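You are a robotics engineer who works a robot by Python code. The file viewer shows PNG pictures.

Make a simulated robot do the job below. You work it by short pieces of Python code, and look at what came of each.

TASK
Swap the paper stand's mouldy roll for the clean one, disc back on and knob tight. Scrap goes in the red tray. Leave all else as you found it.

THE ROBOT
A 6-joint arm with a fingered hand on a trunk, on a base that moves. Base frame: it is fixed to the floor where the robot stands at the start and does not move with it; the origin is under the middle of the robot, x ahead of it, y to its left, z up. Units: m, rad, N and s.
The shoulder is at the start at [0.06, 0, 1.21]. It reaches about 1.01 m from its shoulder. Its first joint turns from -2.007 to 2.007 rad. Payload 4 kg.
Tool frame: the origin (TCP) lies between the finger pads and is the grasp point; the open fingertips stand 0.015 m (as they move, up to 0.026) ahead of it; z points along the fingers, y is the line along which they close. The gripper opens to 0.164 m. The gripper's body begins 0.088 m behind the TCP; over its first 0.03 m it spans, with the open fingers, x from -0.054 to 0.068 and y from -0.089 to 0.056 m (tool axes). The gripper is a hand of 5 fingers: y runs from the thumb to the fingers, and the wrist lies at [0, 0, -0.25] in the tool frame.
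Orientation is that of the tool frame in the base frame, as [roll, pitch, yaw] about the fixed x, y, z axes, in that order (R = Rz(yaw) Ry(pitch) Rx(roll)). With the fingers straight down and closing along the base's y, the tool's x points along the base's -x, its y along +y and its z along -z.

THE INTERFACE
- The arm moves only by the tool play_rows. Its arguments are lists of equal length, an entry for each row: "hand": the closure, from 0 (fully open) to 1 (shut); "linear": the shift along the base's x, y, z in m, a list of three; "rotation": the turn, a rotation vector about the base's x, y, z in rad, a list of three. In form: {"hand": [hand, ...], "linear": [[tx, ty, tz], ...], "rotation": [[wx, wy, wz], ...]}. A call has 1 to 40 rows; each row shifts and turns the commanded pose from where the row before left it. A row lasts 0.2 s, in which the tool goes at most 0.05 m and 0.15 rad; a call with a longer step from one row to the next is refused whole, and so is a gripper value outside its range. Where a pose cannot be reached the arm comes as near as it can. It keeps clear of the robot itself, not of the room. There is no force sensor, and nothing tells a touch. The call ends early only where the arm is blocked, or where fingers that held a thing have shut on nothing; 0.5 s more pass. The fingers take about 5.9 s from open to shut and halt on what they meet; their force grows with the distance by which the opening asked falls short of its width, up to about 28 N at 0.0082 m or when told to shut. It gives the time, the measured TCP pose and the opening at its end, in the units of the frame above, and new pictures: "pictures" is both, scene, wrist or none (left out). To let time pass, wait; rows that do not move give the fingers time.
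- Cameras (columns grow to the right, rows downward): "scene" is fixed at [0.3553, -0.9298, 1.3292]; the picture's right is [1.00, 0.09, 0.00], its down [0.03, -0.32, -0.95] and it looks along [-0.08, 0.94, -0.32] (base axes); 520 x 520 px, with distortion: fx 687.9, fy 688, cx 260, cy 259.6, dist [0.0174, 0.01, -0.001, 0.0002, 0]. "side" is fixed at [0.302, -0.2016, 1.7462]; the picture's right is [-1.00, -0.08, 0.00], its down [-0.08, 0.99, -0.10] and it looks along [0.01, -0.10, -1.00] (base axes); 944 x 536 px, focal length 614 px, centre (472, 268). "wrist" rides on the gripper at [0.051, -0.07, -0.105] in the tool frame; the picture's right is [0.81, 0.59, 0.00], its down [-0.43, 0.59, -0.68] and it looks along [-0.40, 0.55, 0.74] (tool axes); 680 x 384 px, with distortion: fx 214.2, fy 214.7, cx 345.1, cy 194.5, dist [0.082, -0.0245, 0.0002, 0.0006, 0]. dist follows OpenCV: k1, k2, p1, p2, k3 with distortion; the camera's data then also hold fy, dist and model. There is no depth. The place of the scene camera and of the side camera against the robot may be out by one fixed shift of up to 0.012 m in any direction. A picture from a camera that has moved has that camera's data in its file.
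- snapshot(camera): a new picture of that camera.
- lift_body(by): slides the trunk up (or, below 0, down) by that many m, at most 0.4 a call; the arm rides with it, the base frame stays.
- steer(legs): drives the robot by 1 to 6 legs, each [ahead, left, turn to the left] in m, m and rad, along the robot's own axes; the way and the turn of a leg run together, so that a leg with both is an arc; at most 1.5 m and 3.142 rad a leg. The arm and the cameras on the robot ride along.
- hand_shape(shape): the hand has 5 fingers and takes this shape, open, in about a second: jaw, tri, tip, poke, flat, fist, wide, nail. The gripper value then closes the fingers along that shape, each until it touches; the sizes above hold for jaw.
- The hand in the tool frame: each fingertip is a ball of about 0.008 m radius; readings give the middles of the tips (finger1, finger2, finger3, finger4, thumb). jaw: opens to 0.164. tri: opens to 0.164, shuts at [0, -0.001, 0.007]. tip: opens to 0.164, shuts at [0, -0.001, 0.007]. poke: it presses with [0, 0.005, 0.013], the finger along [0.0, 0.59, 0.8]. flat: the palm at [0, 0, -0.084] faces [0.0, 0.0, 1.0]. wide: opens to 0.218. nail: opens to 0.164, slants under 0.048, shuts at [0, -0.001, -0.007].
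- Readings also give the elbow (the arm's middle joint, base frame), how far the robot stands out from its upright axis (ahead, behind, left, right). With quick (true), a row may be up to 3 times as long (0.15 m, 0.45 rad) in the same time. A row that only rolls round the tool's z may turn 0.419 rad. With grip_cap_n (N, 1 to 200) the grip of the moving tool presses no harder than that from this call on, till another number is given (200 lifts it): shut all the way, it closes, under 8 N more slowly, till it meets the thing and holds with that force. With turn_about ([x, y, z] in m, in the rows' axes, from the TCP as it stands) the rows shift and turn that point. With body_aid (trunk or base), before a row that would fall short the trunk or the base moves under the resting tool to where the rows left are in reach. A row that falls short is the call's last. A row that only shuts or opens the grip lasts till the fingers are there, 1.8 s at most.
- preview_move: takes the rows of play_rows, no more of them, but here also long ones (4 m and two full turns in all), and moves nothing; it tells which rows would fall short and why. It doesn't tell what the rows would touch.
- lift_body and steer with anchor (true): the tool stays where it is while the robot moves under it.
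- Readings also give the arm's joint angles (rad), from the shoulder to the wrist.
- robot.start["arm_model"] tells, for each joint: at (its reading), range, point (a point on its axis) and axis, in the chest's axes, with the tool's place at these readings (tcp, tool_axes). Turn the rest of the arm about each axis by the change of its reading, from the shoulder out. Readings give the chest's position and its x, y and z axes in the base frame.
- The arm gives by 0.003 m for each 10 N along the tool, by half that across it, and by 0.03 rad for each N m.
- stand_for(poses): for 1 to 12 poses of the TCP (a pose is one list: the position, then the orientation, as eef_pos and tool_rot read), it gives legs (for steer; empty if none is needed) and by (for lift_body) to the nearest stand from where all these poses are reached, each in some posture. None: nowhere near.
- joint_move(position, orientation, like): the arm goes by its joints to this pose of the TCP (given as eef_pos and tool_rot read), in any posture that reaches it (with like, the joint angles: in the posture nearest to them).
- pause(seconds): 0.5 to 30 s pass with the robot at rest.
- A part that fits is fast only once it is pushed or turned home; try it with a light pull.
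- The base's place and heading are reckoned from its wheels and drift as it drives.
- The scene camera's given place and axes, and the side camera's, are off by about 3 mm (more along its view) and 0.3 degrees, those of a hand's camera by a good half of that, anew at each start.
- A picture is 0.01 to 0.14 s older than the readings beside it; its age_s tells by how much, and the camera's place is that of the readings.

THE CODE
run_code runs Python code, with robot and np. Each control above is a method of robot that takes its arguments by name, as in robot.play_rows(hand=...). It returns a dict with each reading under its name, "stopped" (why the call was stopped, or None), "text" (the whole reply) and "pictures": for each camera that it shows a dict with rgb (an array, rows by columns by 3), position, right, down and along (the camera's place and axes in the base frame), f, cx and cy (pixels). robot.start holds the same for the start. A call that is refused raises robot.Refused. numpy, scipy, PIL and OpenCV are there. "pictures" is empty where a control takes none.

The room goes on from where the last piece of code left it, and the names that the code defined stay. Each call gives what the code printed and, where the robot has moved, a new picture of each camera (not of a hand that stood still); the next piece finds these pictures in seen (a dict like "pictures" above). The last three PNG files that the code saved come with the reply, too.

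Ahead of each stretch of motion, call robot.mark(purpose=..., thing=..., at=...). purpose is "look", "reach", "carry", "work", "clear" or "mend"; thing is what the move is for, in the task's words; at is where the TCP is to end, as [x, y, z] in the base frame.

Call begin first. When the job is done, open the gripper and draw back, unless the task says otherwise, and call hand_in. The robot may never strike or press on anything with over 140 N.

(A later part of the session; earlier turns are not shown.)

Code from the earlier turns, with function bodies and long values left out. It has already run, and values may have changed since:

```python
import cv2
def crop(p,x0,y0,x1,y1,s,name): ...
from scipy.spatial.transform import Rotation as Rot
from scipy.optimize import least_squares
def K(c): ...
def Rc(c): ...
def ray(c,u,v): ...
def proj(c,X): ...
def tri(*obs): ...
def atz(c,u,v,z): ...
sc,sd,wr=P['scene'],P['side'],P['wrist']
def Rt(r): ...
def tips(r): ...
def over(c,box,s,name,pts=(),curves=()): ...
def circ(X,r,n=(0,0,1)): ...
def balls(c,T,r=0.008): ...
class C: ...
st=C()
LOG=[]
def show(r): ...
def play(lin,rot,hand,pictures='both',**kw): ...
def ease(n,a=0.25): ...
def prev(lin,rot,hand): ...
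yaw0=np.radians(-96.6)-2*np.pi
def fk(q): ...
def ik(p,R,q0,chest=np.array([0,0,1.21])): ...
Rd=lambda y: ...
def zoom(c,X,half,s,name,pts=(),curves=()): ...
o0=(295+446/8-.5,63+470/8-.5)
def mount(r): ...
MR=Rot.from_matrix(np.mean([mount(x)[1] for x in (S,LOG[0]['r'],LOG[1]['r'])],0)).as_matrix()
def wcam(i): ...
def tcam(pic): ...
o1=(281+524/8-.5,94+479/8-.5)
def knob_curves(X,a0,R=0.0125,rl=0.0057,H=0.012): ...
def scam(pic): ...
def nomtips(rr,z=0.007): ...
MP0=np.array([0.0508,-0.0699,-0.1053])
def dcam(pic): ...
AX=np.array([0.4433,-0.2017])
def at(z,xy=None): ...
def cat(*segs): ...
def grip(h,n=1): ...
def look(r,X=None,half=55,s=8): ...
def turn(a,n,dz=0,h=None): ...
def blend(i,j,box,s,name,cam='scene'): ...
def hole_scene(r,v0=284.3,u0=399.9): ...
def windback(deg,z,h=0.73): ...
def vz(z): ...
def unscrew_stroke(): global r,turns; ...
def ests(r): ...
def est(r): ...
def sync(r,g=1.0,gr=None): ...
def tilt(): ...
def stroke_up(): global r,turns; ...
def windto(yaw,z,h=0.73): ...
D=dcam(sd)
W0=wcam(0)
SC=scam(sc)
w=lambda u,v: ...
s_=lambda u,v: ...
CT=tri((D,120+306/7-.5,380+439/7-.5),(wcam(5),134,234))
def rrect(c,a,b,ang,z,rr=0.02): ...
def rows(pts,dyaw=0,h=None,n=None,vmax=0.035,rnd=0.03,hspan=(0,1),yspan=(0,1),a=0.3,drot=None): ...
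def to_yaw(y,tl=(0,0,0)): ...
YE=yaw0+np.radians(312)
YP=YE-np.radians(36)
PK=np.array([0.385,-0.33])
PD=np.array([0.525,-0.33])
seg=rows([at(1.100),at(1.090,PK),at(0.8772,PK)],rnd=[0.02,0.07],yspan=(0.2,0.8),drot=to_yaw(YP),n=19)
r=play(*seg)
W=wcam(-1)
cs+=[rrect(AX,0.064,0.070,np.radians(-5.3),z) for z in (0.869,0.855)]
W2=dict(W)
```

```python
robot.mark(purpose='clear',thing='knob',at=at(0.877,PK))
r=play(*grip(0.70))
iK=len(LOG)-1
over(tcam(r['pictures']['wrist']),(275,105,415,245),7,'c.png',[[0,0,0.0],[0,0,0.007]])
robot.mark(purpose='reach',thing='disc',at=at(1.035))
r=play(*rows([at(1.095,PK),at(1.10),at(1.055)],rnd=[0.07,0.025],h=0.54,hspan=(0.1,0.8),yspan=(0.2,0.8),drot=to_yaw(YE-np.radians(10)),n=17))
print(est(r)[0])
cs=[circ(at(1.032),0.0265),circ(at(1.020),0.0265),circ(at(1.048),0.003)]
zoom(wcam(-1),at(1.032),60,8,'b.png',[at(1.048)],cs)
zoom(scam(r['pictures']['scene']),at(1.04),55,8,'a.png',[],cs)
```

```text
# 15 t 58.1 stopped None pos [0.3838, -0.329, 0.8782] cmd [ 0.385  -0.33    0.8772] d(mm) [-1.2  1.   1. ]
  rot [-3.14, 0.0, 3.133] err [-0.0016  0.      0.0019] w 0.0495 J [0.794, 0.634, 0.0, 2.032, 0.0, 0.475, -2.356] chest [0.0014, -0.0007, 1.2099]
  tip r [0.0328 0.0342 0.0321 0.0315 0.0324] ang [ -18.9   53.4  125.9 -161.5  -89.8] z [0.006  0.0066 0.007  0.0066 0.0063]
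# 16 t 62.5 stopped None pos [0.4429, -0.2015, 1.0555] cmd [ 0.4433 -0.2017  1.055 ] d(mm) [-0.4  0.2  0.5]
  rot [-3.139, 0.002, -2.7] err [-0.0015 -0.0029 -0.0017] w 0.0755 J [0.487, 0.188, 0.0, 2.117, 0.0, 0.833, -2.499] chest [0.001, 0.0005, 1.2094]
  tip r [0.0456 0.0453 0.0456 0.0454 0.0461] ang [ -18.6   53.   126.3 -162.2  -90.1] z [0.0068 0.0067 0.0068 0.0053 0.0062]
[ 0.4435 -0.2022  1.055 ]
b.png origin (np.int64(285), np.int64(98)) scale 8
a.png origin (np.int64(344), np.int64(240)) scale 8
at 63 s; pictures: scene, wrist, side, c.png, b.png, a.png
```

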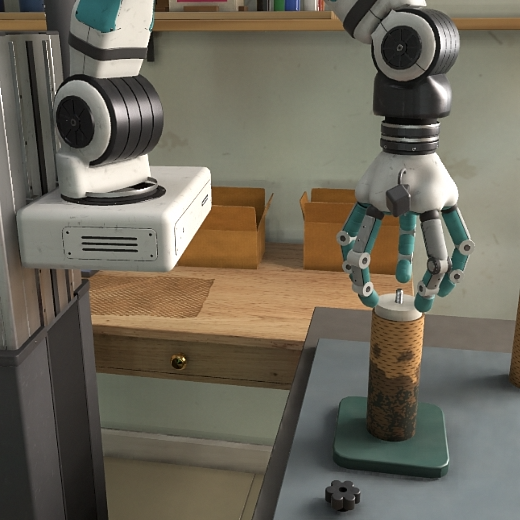

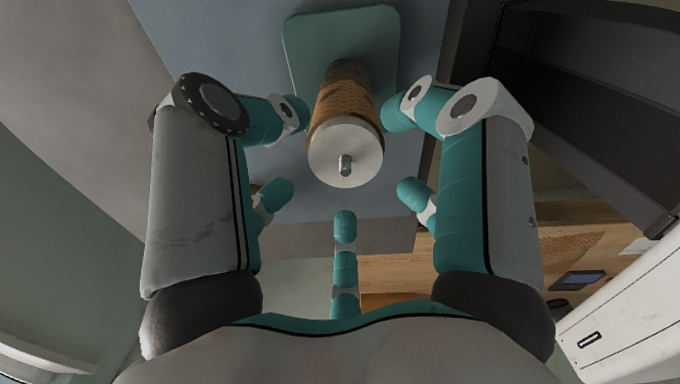

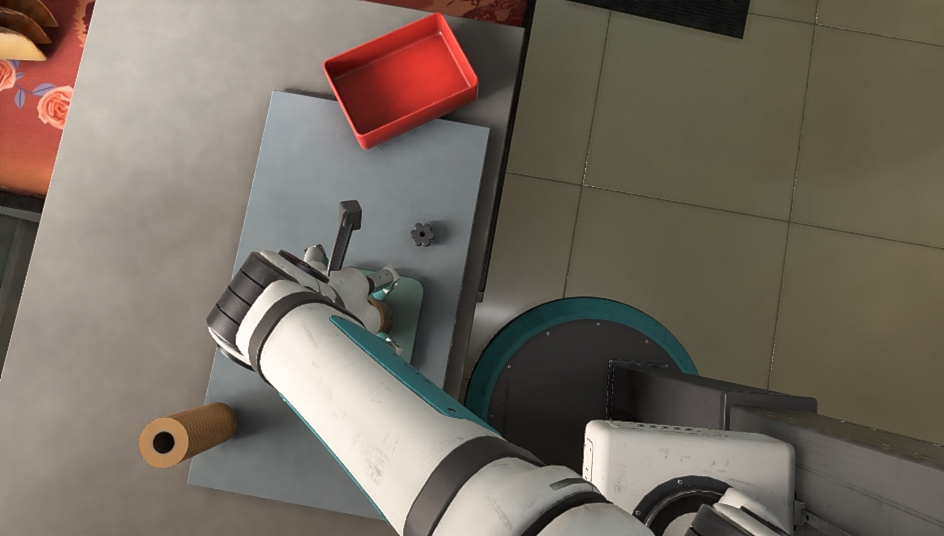

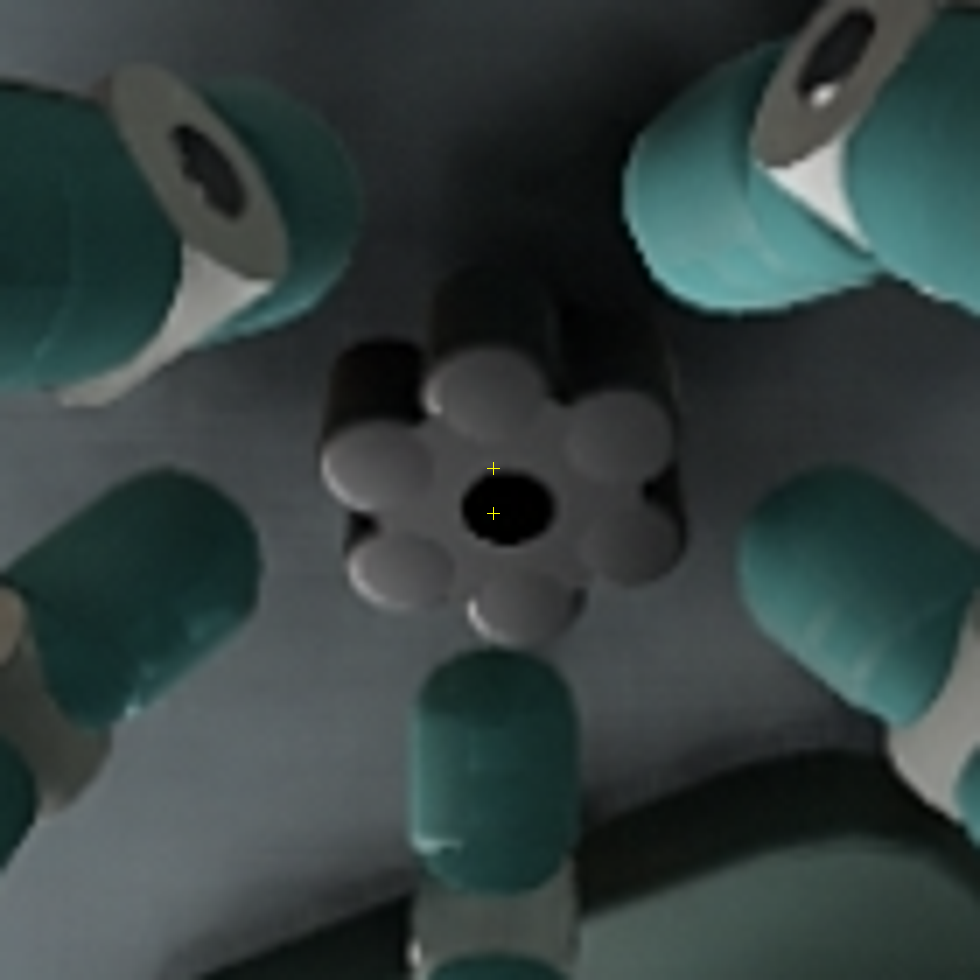

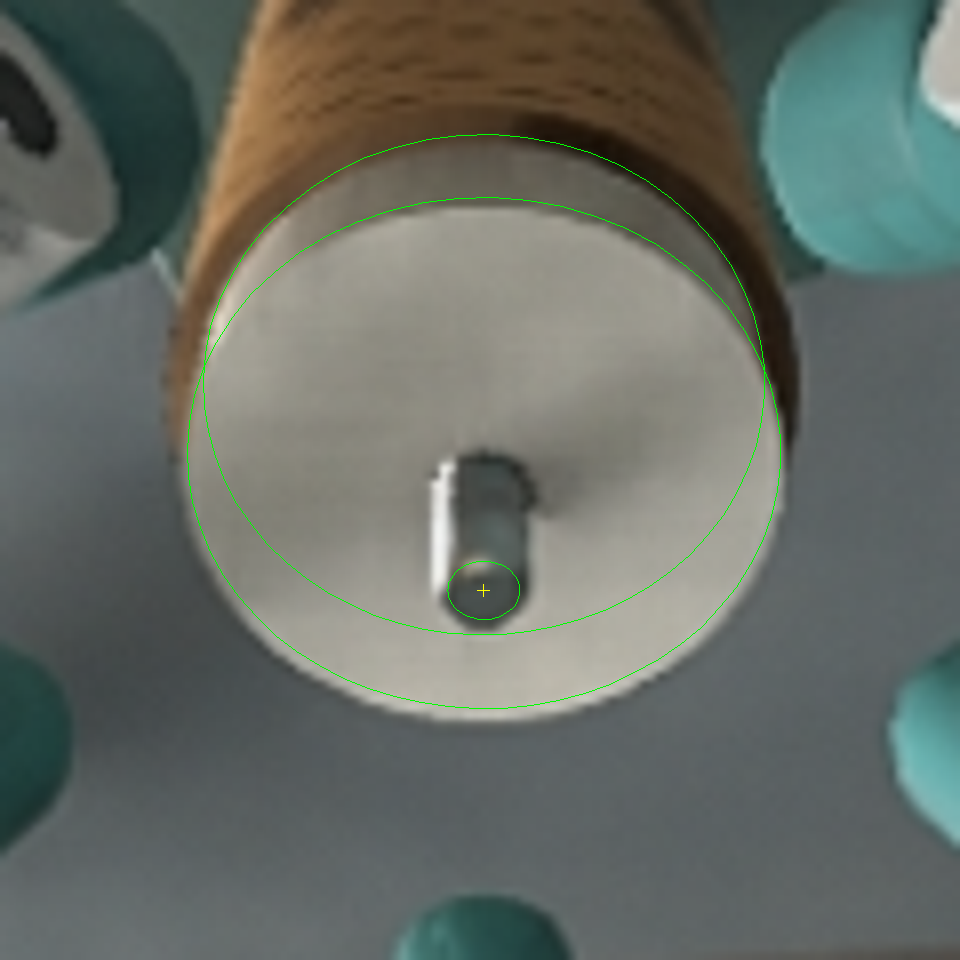

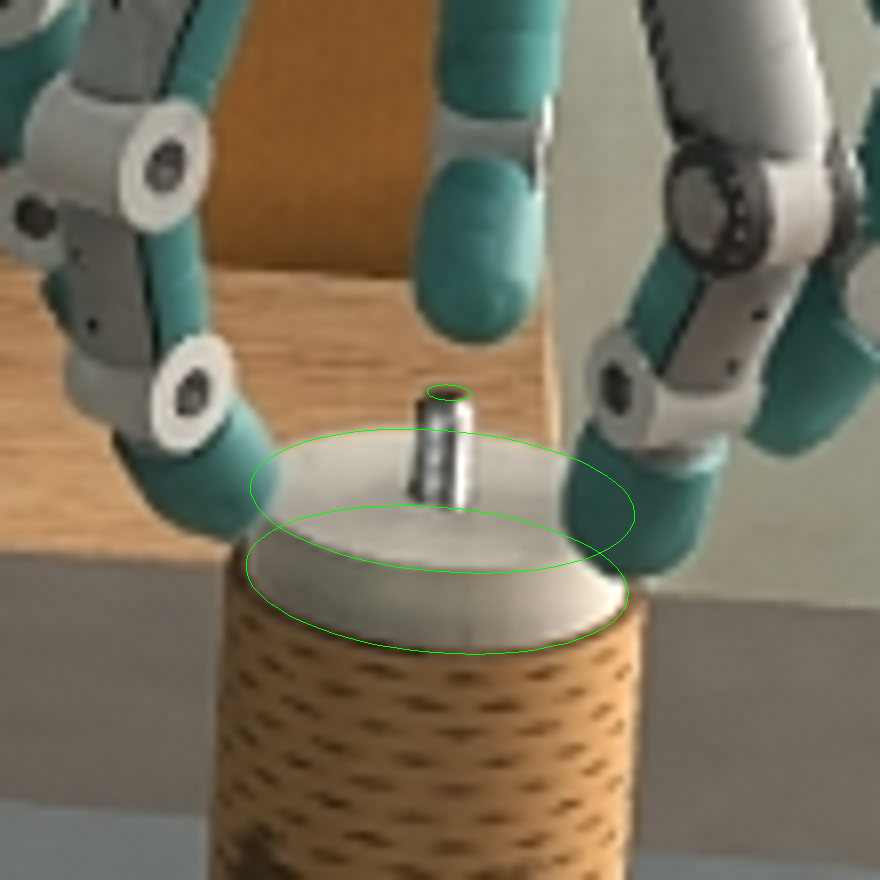

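```python
def fresh(r):
    for c in ('wrist','scene'):
        r['pictures'][c+'0']=r['pictures'][c]; r['pictures'][c]=robot.snapshot(camera=c)['pictures'][c]
    a=r['pictures']['wrist0']['rgb'].mean(2)[0:110,250:440];b=r['pictures']['wrist']['rgb'].mean(2)[0:110,250:440]
    print('  settle px',np.round(cv2.phaseCorrelate(a,b)[0],2),'age',r['pictures']['wrist0']['age_s'],'est',est(r)[0])
fresh(r)
zoom(wcam(-1),at(1.032),60,8,'c.png',[at(1.048)],cs)
r=play(*cat(rows([at(1.0348)],0,0.59,n=4),grip(0.59),grip(0.80,2)),grip_cap_n=15)
fresh(r);iD0=len(LOG)-1
look(r)
```

```text
settle px [ 0.01 -0.01] age 0.023 est [ 0.4435 -0.2022  1.055 ]
c.png origin (np.int64(285), np.int64(98)) scale 8
# 17 t 65.1 stopped None pos [0.4426, -0.2016, 1.0361] cmd [ 0.4433 -0.2017  1.0348] d(mm) [-0.7  0.1  1.3]
  rot [-3.139, 0.002, -2.7] err [-0.0015 -0.0029 -0.0017] w 0.0454 J [0.487, 0.227, 0.0, 2.129, 0.0, 0.782, -2.499] chest [0.0011, 0.0005, 1.2094]
  tip r [0.0298 0.03   0.0321 0.03   0.0302] ang [ -18.    52.7  126.5 -162.2  -90.9] z [0.0062 0.0063 0.0065 0.0065 0.0069]
  settle px [-0.01 -0.  ] age 0.033 est [ 0.4434 -0.2026  1.035 ]
a.png origin (np.int64(344), np.int64(236)) scale 8
at 65 s; pictures: scene, wrist, side, c.png, a.png, b.png
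```

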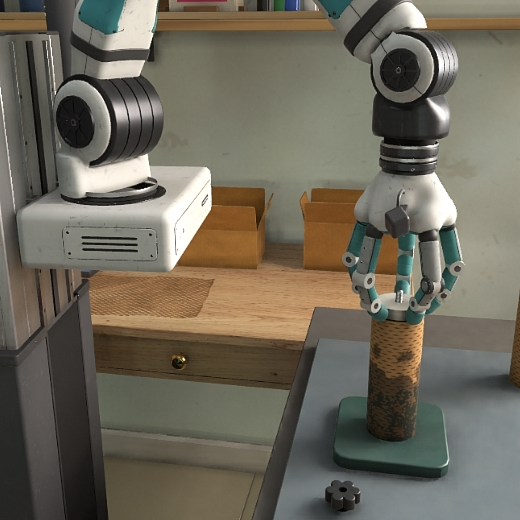

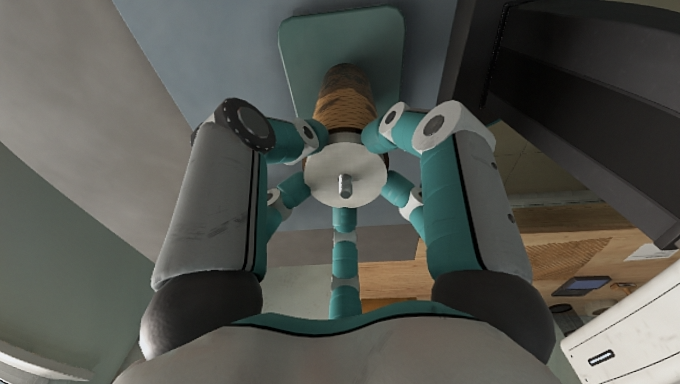

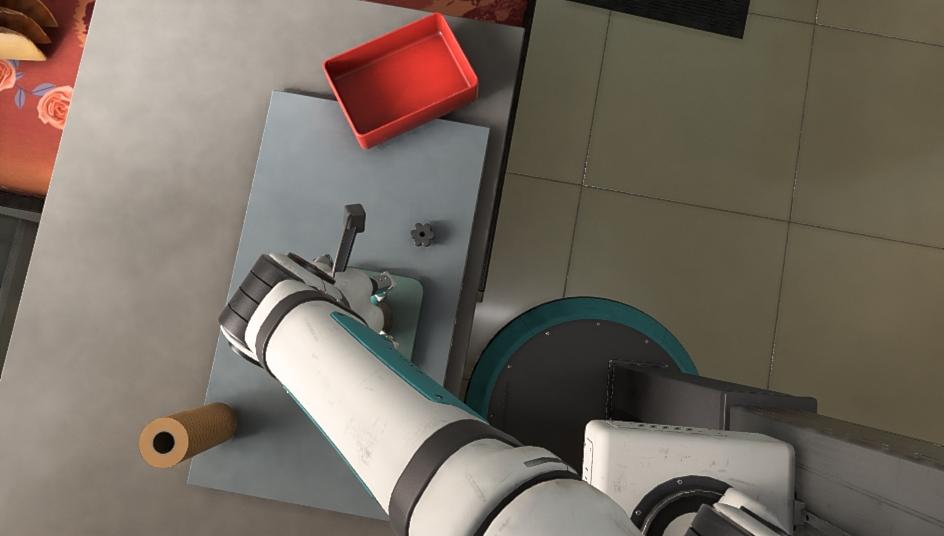

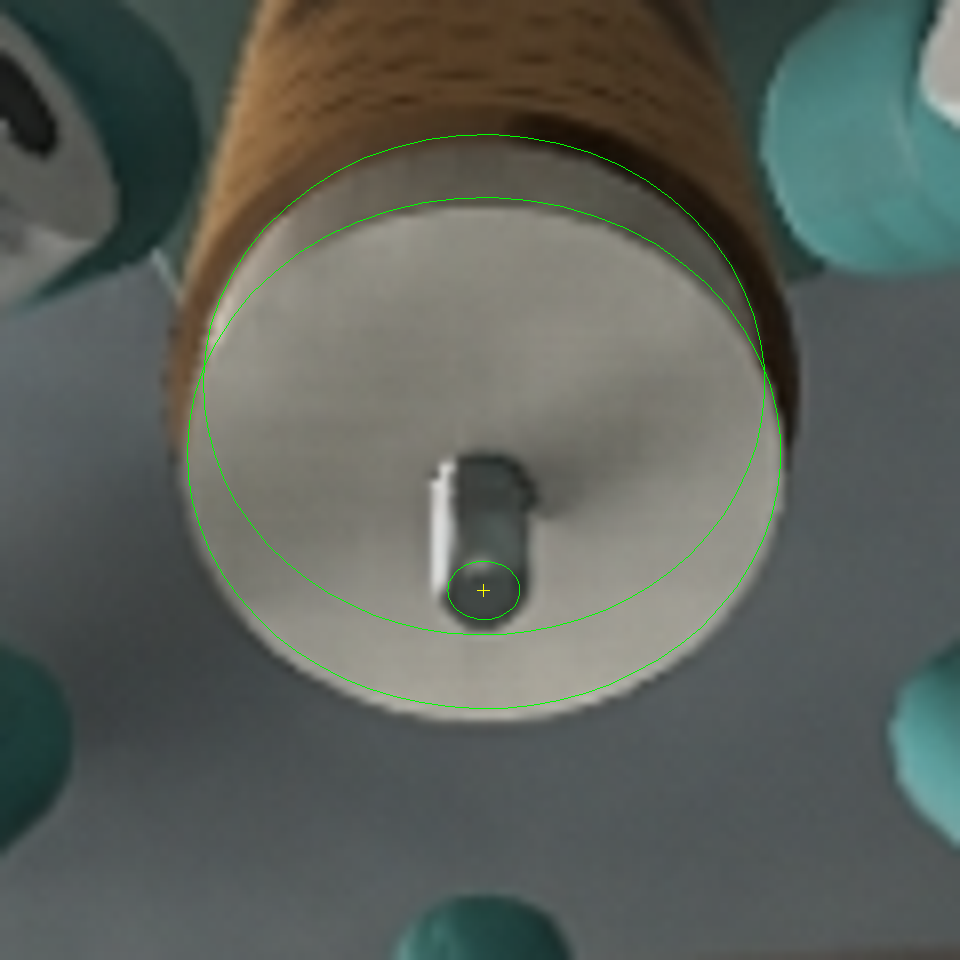

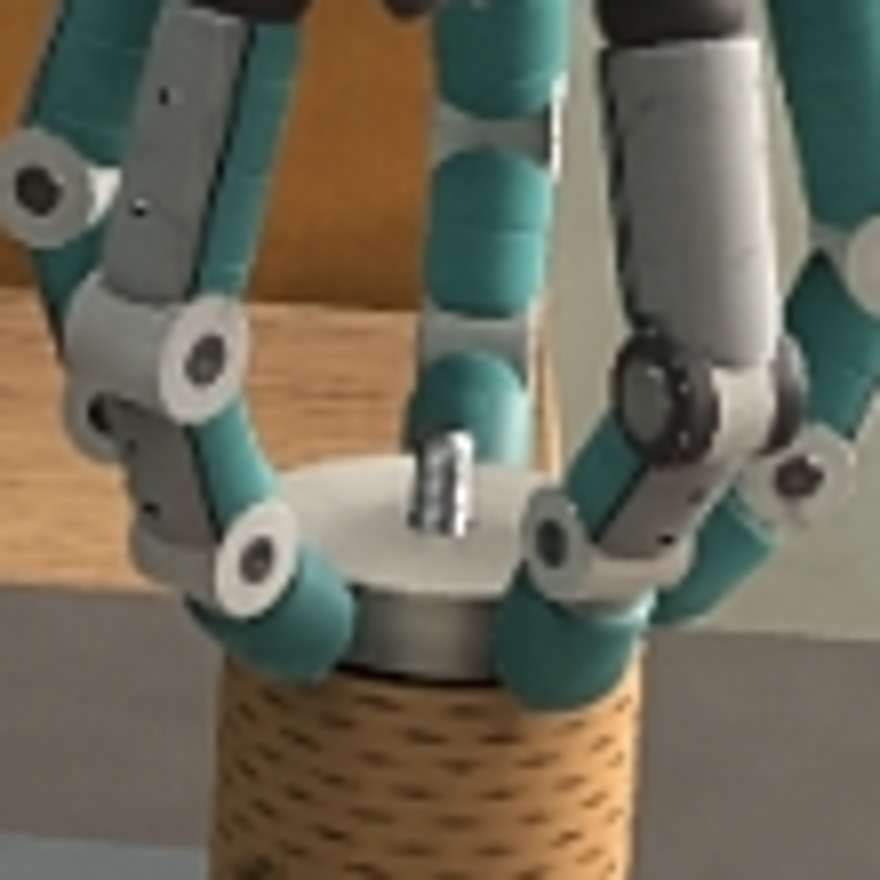

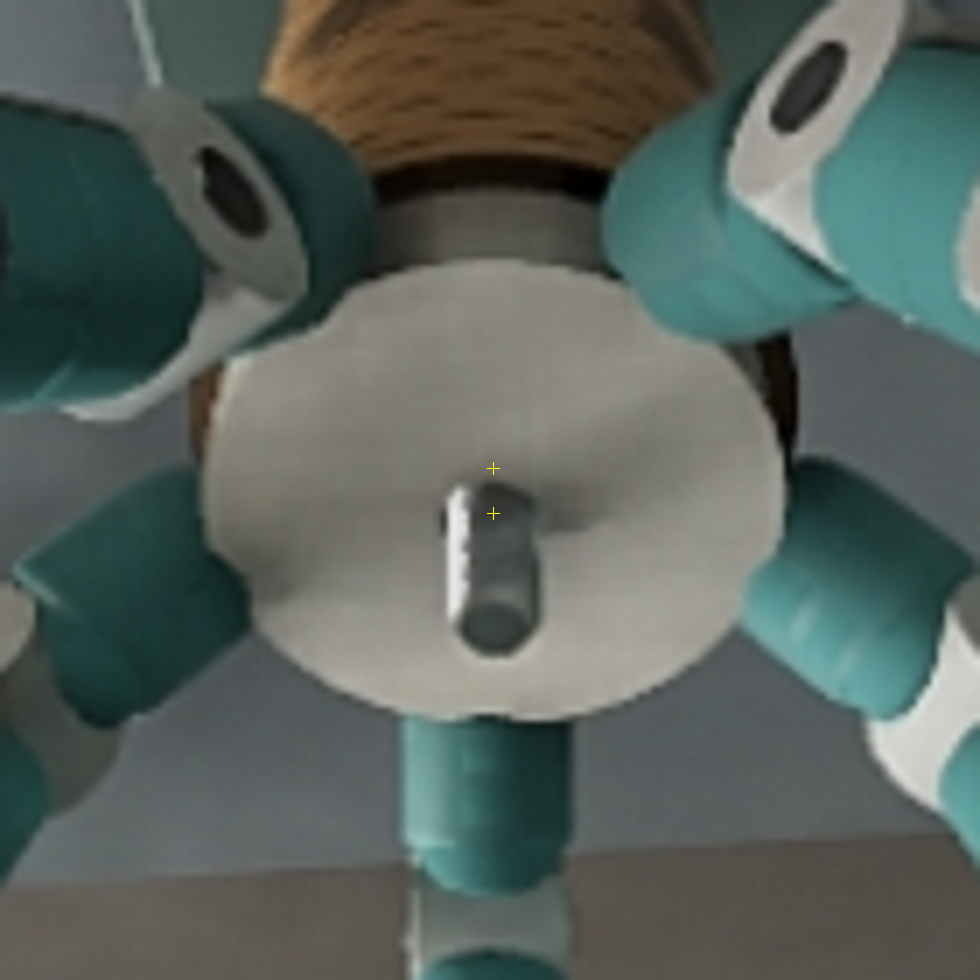

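```python
robot.mark(purpose='carry',thing='disc',at=at(0.870,PD))
r=play(*rows([at(1.080)],n=6));fresh(r);iD1=len(LOG)-1
look(r)
```

```text
# 18 t 66.4 stopped stopped in row 5: the held thing left the tool; the commanded pose is now the measured one pos [0.4423, -0.2002, 1.0766] cmd [ 0.4433 -0.2017  1.08  ] d(mm) [-1.   1.5 -3.4]
  rot [-3.138, 0.002, -2.7] err [-0.0024 -0.0033 -0.0017] w 0.034 J [0.485, 0.154, 0.0, 2.101, 0.0, 0.883, -2.498] chest [0.0008, 0.0006, 1.2094]
  tip r [0.0185 0.0206 0.0201 0.0196 0.0233] ang [ -19.6   53.1  124.5 -157.9  -90.2] z [0.0041 0.0052 0.0051 0.004  0.0049]
clock: 66.4
eef_pos: [0.4423, -0.2002, 1.0766]
tool_rot: [-3.138, 0.002, -2.7]
grip_width: 0.034
shape: jaw
fingertips: [[0.0174, -0.0062, 0.0041], [0.0124, 0.0165, 0.0052], [-0.0114, 0.0166, 0.0051], [-0.0182, -0.0074, 0.004], [-0.0001, -0.0233, 0.0049]]
joint angles: [0.485, 0.154, 0.0, 2.101, 0.0, 0.883, -2.498]
elbow: [0.1415, -0.0429, 1.5534]
joints allow a turn about the tool's z of: [5.411, -0.524]
trunk travel left (down, up): [-0.738, 0.252]
robot x, y, heading: [-0.002, 0.0018, 0.004]
stands out: [0.509, 0.308, 0.308, 0.316]
chest position: [0.0008, 0.0006, 1.2094]
chest axes: [[1.0, 0.0, -0.0007], [0.0, 1.0, -0.0002], [0.0007, 0.0002, 1.0]]
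stopped in row 5: the held thing left the tool; the commanded pose is now the measured one
  settle px [ 0.   -0.01] age 0.025 est [ 0.4435 -0.2012  1.0756]
a.png origin (np.int64(344), np.int64(236)) scale 8
at 66 s; pictures: scene, wrist, side, a.png, b.png
```

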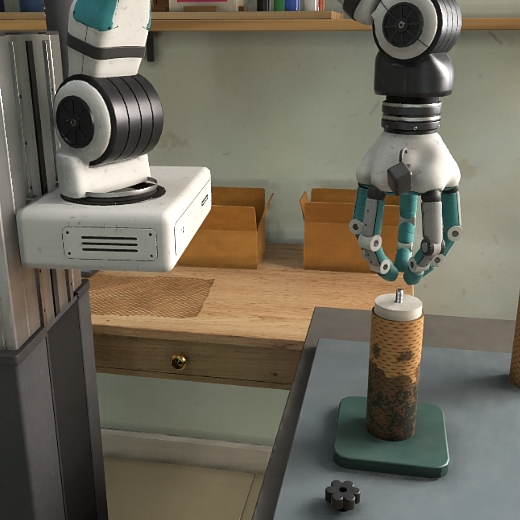

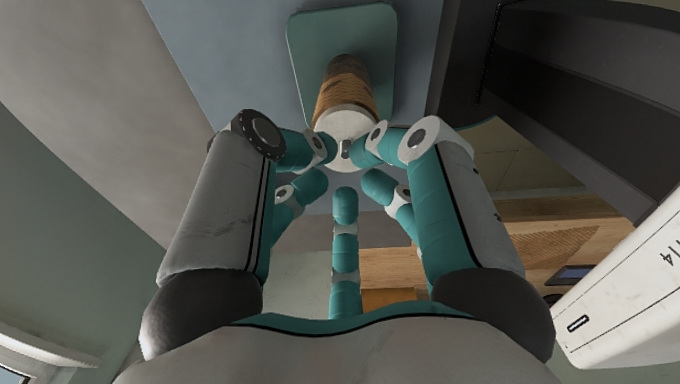

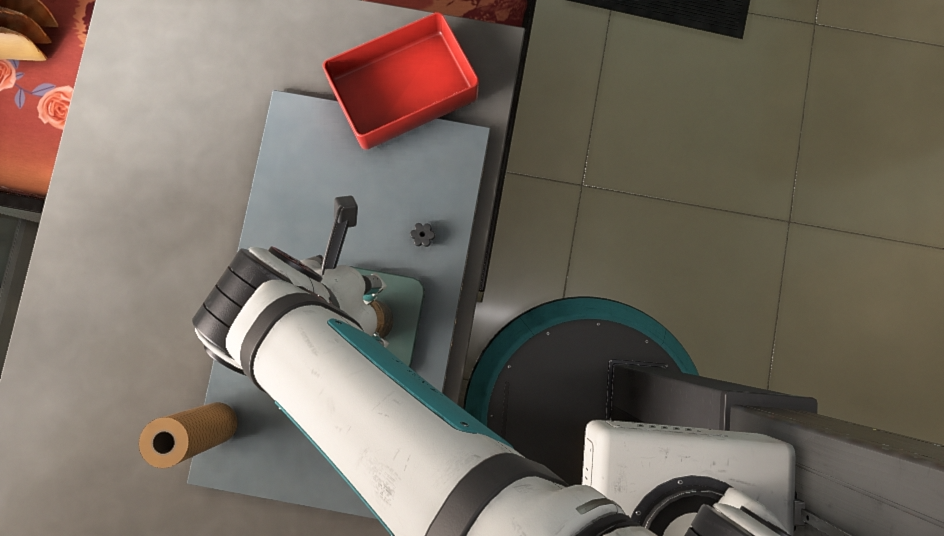

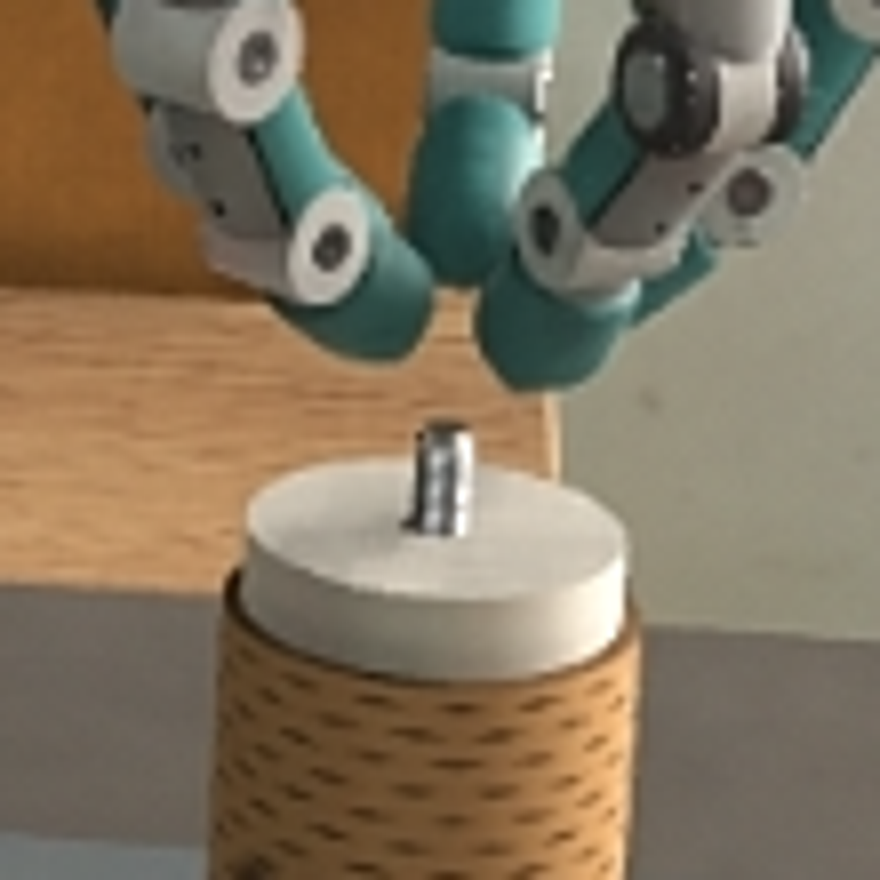

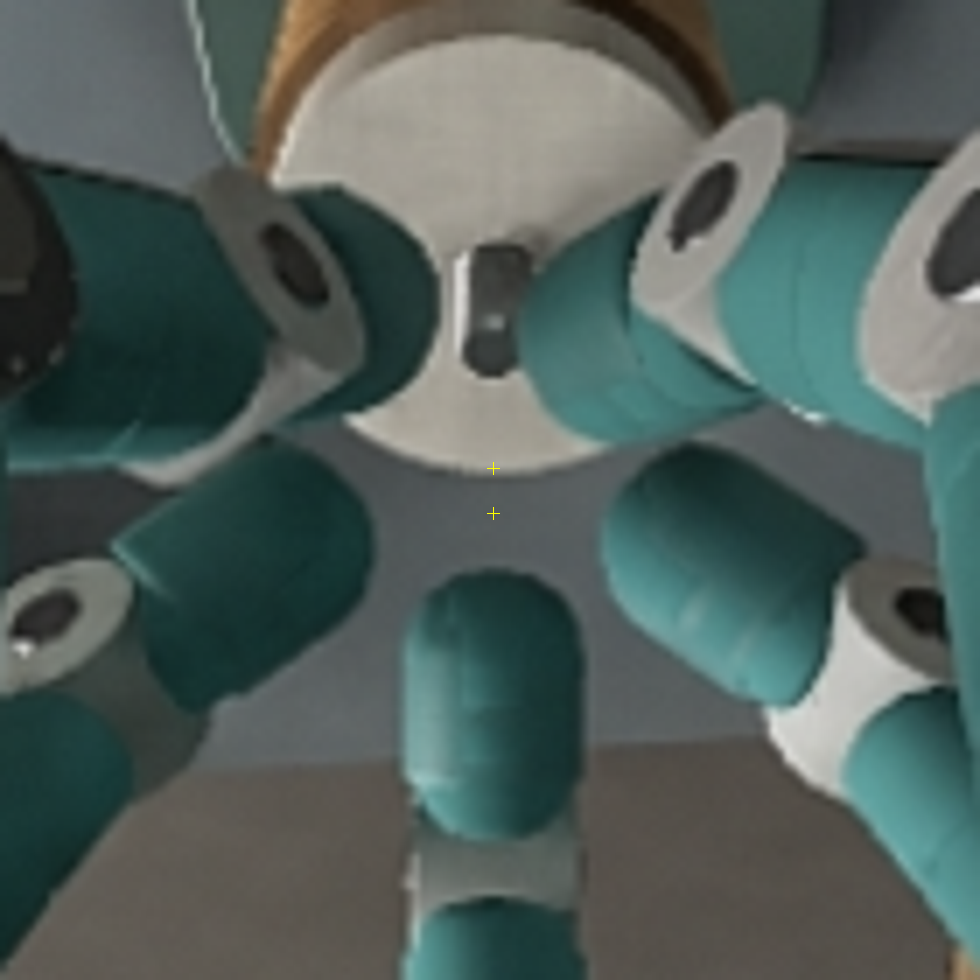

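```python
sync(r,1.0,0.7); st.h=0.8
L=LOG[iD0];Tt=np.array(L['r']['fingertips']);Tw=L['p']+L['R'].apply(Tt)
cs=[circ(at(1.032),0.0265),circ(at(1.020),0.0265),circ(at(1.048),0.003)]
zoom(scam(L['r']['pictures']['scene']),at(1.035),42,12,'a.png',Tw,cs+balls(sc,Tw))
zoom(wcam(iD0),at(1.032),65,8,'b.png',Tw,cs+balls(wcam(iD0),Tw))
blend(16,iD0,(360,275,440,345),12,'c.png')
```

```text
a.png origin (np.int64(357), np.int64(257)) scale 12
b.png origin (np.int64(280), np.int64(110)) scale 8
at 66 s; pictures: a.png, b.png, c.png
```

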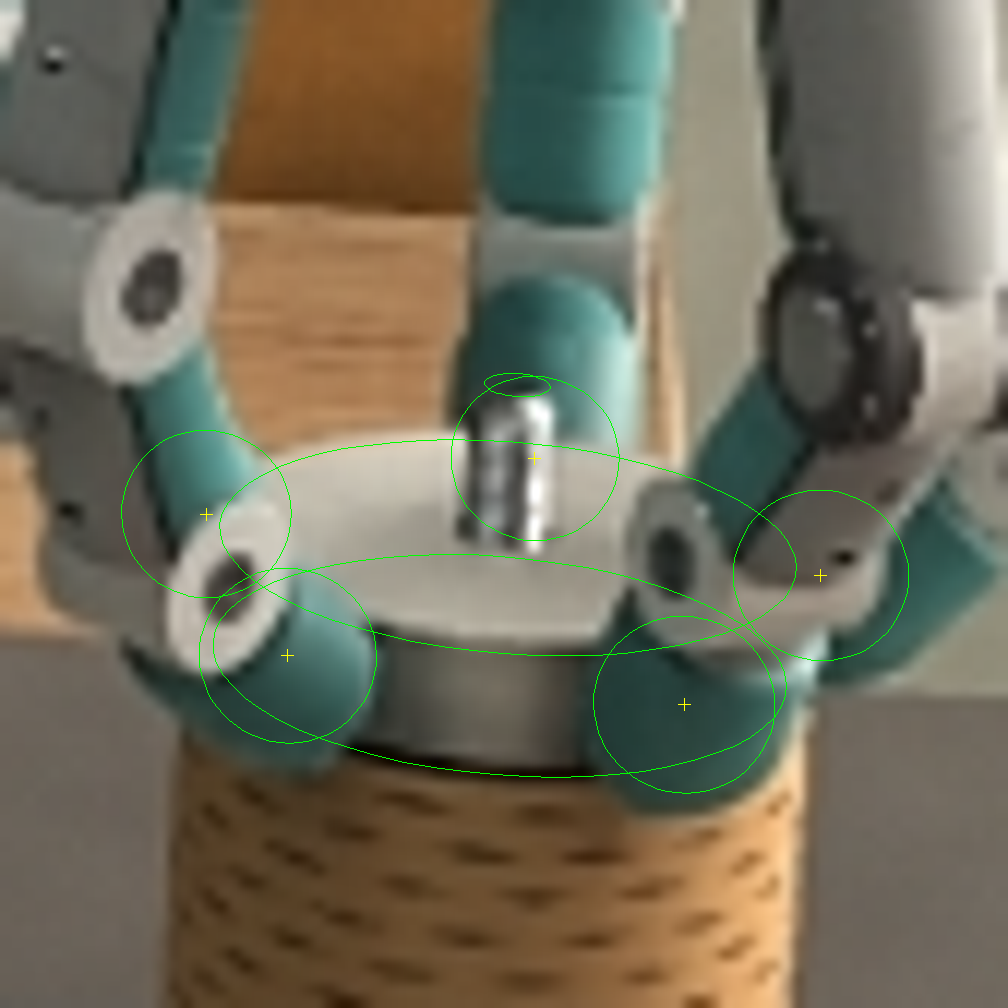

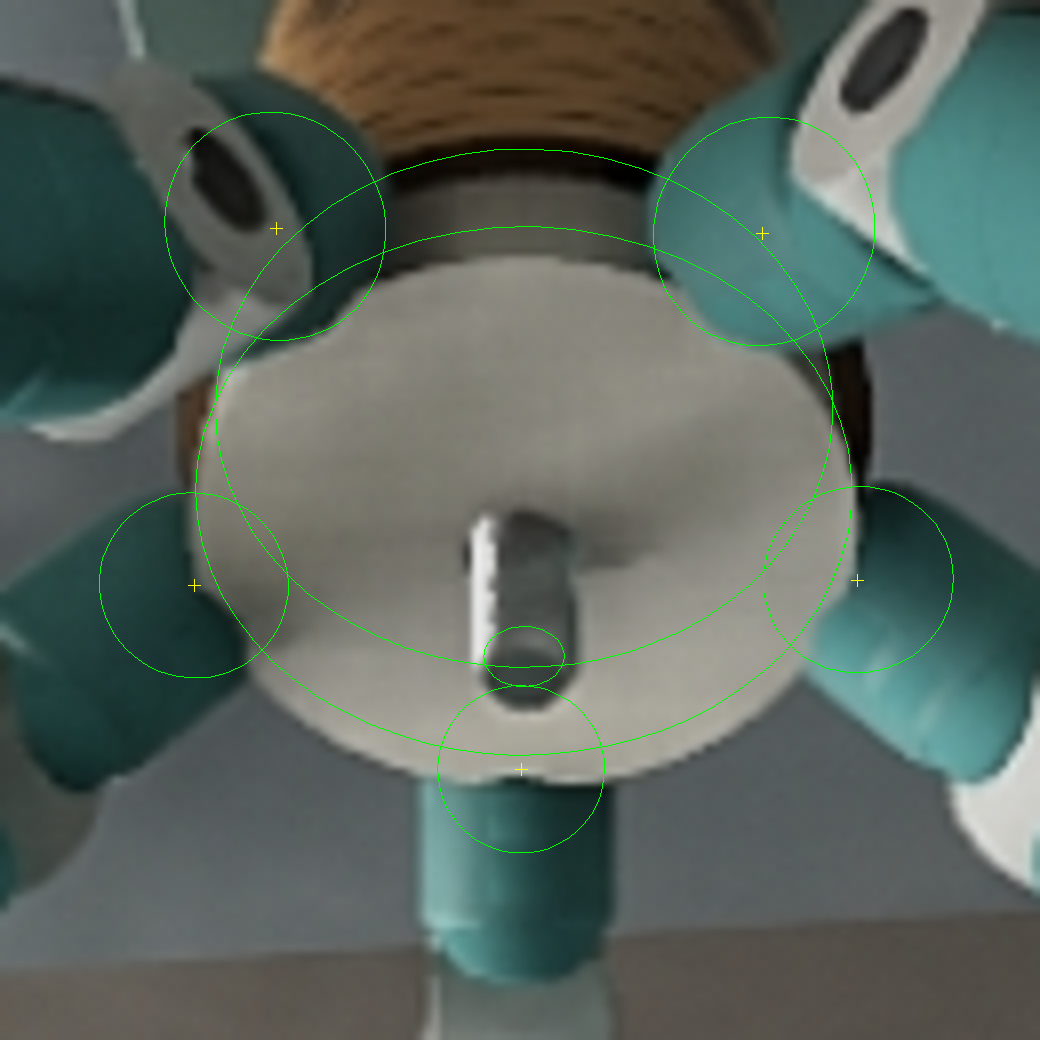

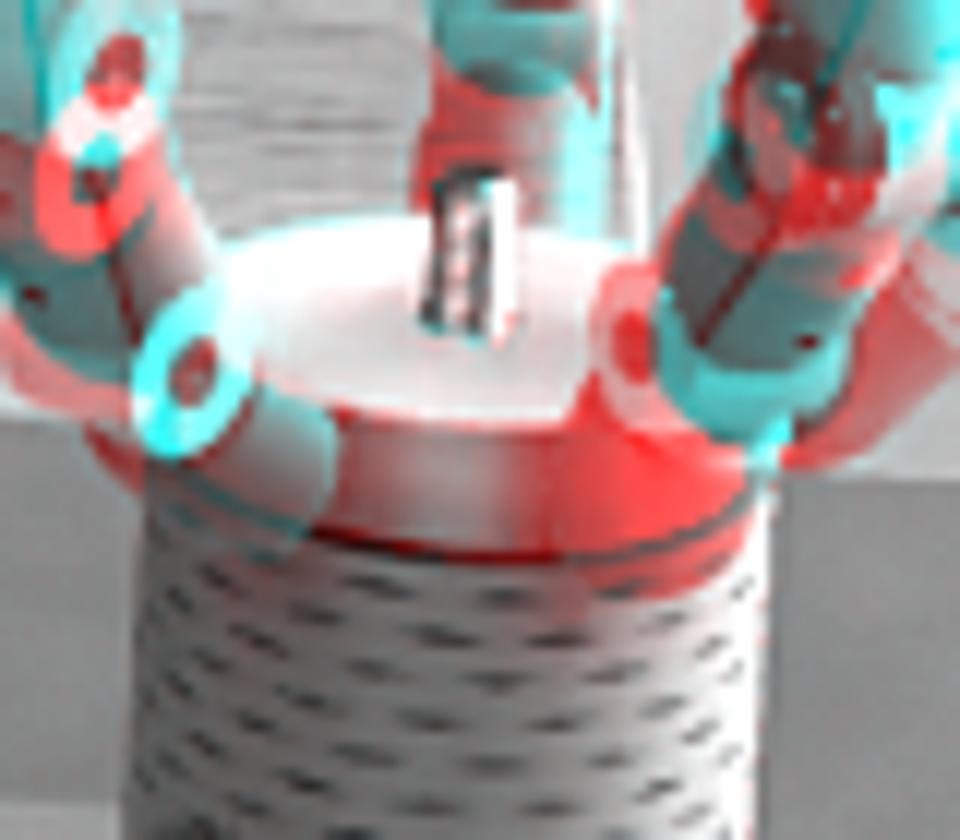

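```python
blend(16,iD1,(325,275,465,485),5,'a.png')
blend(16,iD0,(325,275,465,485),5,'b.png')
zoom(wcam(iD1),at(1.032),65,8,'c.png',[at(1.0475)],cs)
for i,uv in [(16,(285+484/8-.5,98+594/8-.5)),(17,(275+493/7-.5,105+628/7-.5)),(18,(275+492/7-.5,105+351/7-.5))]:
    print(i,atz(wcam(i),*uv,1.0475),LOG[i]['p'],est(LOG[i]['r'])[0])
```

```text
c.png origin (np.int64(280), np.int64(78)) scale 8
16 [ 0.4434 -0.201   1.0475] [ 0.4433 -0.2017  1.055 ] [ 0.4435 -0.2022  1.055 ]
17 [ 0.4438 -0.1992  1.0475] [ 0.4433 -0.2017  1.0348] [ 0.4434 -0.2026  1.035 ]
18 [ 0.4438 -0.2009  1.0475] [ 0.4435 -0.2012  1.0756] [ 0.4435 -0.2012  1.0756]
at 66 s; pictures: a.png, b.png, c.png
```

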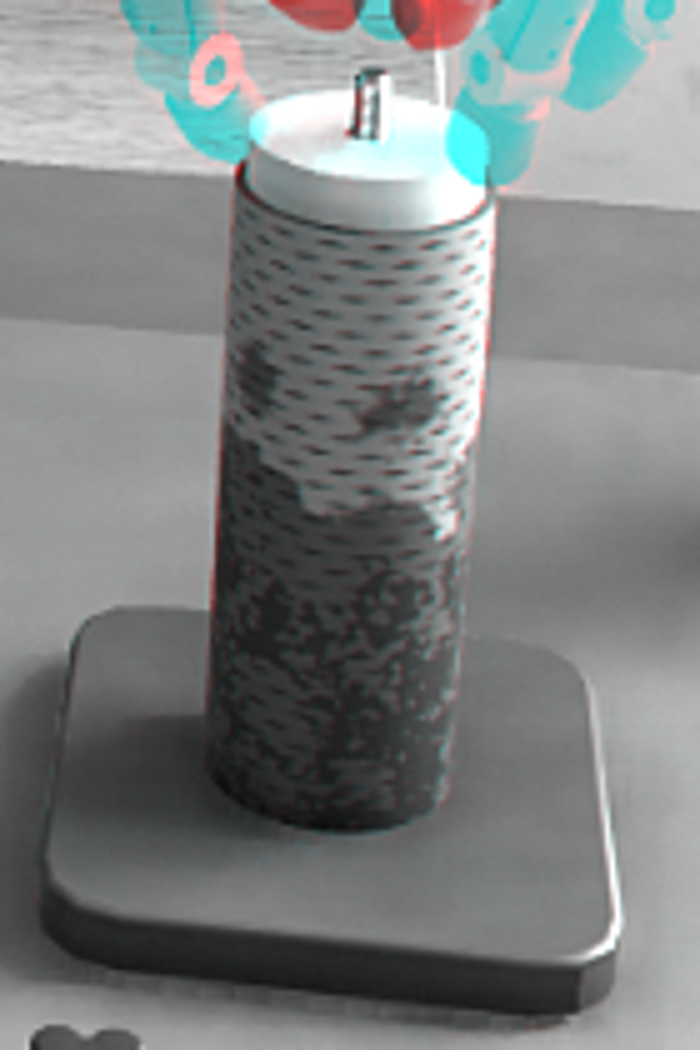

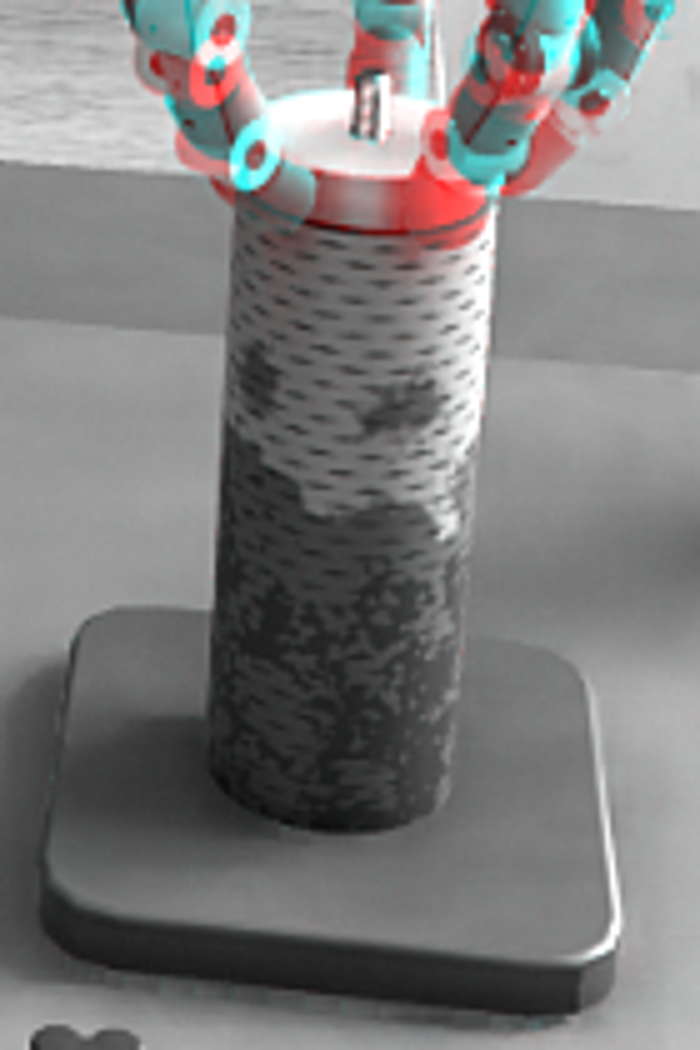

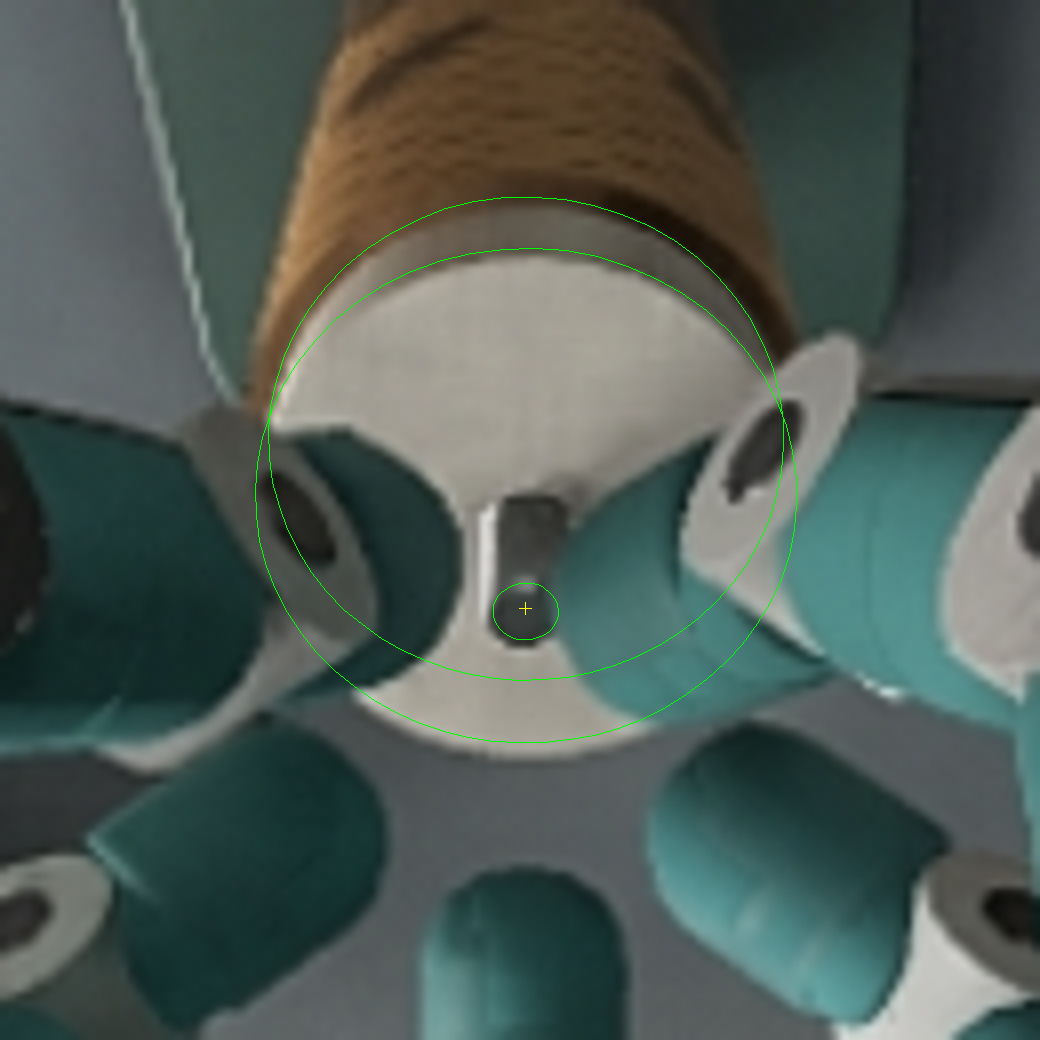

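```python
def dark_centre(pic,u0,v0,rad=9):
    g=cv2.GaussianBlur(cv2.resize(pic['rgb'].astype(np.float32).mean(2),None,fx=6,fy=6,interpolation=cv2.INTER_CUBIC),(0,0),3)
    yy,xx=np.mgrid[:g.shape[0],:g.shape[1]];u,v=(u0+.5)*6,(v0+.5)*6
    for it in range(4):
        d=np.hypot(xx-u,(yy-v)*1.2)/6
        lo=np.percentile(g[d<4],30);hi=np.median(g[(d>7.8)&(d<10)]);m=(d<rad)&(g<(lo+hi)/2)
        u,v=xx[m].mean(),yy[m].mean()
    return (u+.5)/6-.5,(v+.5)/6-.5,np.sqrt(m.sum()/np.pi)/6
obs=[(0,o0,1.0526),(1,o1,1.0526)]
for i,z in [(6,1.0537),(8,1.0547),(10,1.0557),(12,1.0568)]:
    u,v,rr=dark_centre(LOG[i]['r']['pictures']['wrist'],345.5,178);print(i,u,v,rr);obs.append((i,(u,v+0.15),z))
obs+=[(16,(285+484/8-.5,98+594/8-.5),1.0477),(18,(275+492/7-.5,105+351/7-.5),1.0477)]
MR0=MR.copy()
def cam_from(i,mp,mr,pose=None):
    p,R=est(LOG[i]['r']) if pose is None else pose
    c=dict(LOG[i]['r']['pictures']['wrist']);R=R.as_matrix();c['position']=p+R@mp;c['right'],c['down'],c['along']=mr@R.T;return c
def res(x):
    mp=MP0+MR0.T@x[2:5];mr=Rot.from_rotvec(x[5:8]).as_matrix()@MR0;o=[]
    for i,uv,z in obs: o+=list((proj(cam_from(i,mp,mr),[x[0],x[1],z+x[8]])-uv)/0.7)
    return np.r_[o,x[2:5]/[0.002,0.002,0.003],x[5:8]/0.003,x[8]/0.001]
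s=least_squares(res,np.r_[AX,np.zeros(7)],x_scale=1e-3);print(s.x,np.round(s.fun,1))
print(np.sqrt(np.diag(np.linalg.inv(s.jac.T@s.jac))))
```

```text
6 345.5001661444983 179.6864853318143 5.571719289788608
8 345.59881805452596 180.49269005847952 5.981917449432732
10 344.01878492202485 176.726357267951 5.944849813719742
12 344.88377641445123 174.61924846625766 5.8812986914999135
[ 0.4431 -0.2021  0.0005  0.0011  0.0029  0.001   0.0003  0.0004  0.    ] [-0.4  0.3 -0.5  1.3 -1.1 -1.4  0.7  0.2 -0.1 -0.4  1.3 -0.1 -0.1  1.2
  0.1 -0.8  0.2  0.6  1.   0.3  0.1  0.1  0. ]
[0.0003 0.0003 0.0005 0.0008 0.0019 0.0029 0.0029 0.0029 0.0009]
at 66 s; pictures: none, as the robot has not moved
```

```python
x=s.x;MP=MP0+MR0.T@x[2:5];MRT=Rot.from_rotvec(x[5:8]).as_matrix()@MR0;AX=x[:2].copy()
def wcam(i,pose=None): return cam_from(i,MP,MRT,pose)
def tcam(pic):
    c=dict(pic);c['position']=MP.copy();c['right'],c['down'],c['along']=MRT;return c
for i,uv in [(16,(285+484/8-.5,98+594/8-.5)),(17,(275+493/7-.5,105+628/7-.5)),(18,(275+492/7-.5,105+351/7-.5))]:
    X=atz(wcam(i),*uv,1.0477);print(i,X,X-est(LOG[i]['r'])[0])
L=LOG[iD0];p,R=est(L['r']);Tw=p+R.apply(np.array(L['r']['fingertips']))
cs=[circ(at(1.033),0.0265),circ(at(1.021),0.0265),circ(at(1.0477),0.003)]
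zoom(wcam(iD0),at(1.032),65,8,'b.png',Tw,cs+balls(wcam(iD0),Tw))
L=LOG[16];p,R=est(L['r']);Tw=p+R.apply(np.array(L['r']['fingertips']))
cs=[circ(at(1.032),0.0265),circ(at(1.020),0.0265),circ(at(1.0477),0.003)]
zoom(wcam(16),at(1.035),90,6,'a.png',Tw,cs+balls(wcam(16),Tw))
zoom(scam(L['r']['pictures']['scene']),at(1.045),60,8,'c.png',Tw,cs+balls(sc,Tw))
```

```text
16 [ 0.4429 -0.2028  1.0477] [-0.0005 -0.0006 -0.0073]
17 [ 0.443  -0.2021  1.0477] [-0.0004  0.0005  0.0127]
18 [ 0.4432 -0.2017  1.0477] [-0.0003 -0.0004 -0.0279]
b.png origin (np.int64(280), np.int64(112)) scale 8
a.png origin (np.int64(255), np.int64(71)) scale 6
c.png origin (np.int64(339), np.int64(231)) scale 8
at 66 s; pictures: b.png, a.png, c.png
```

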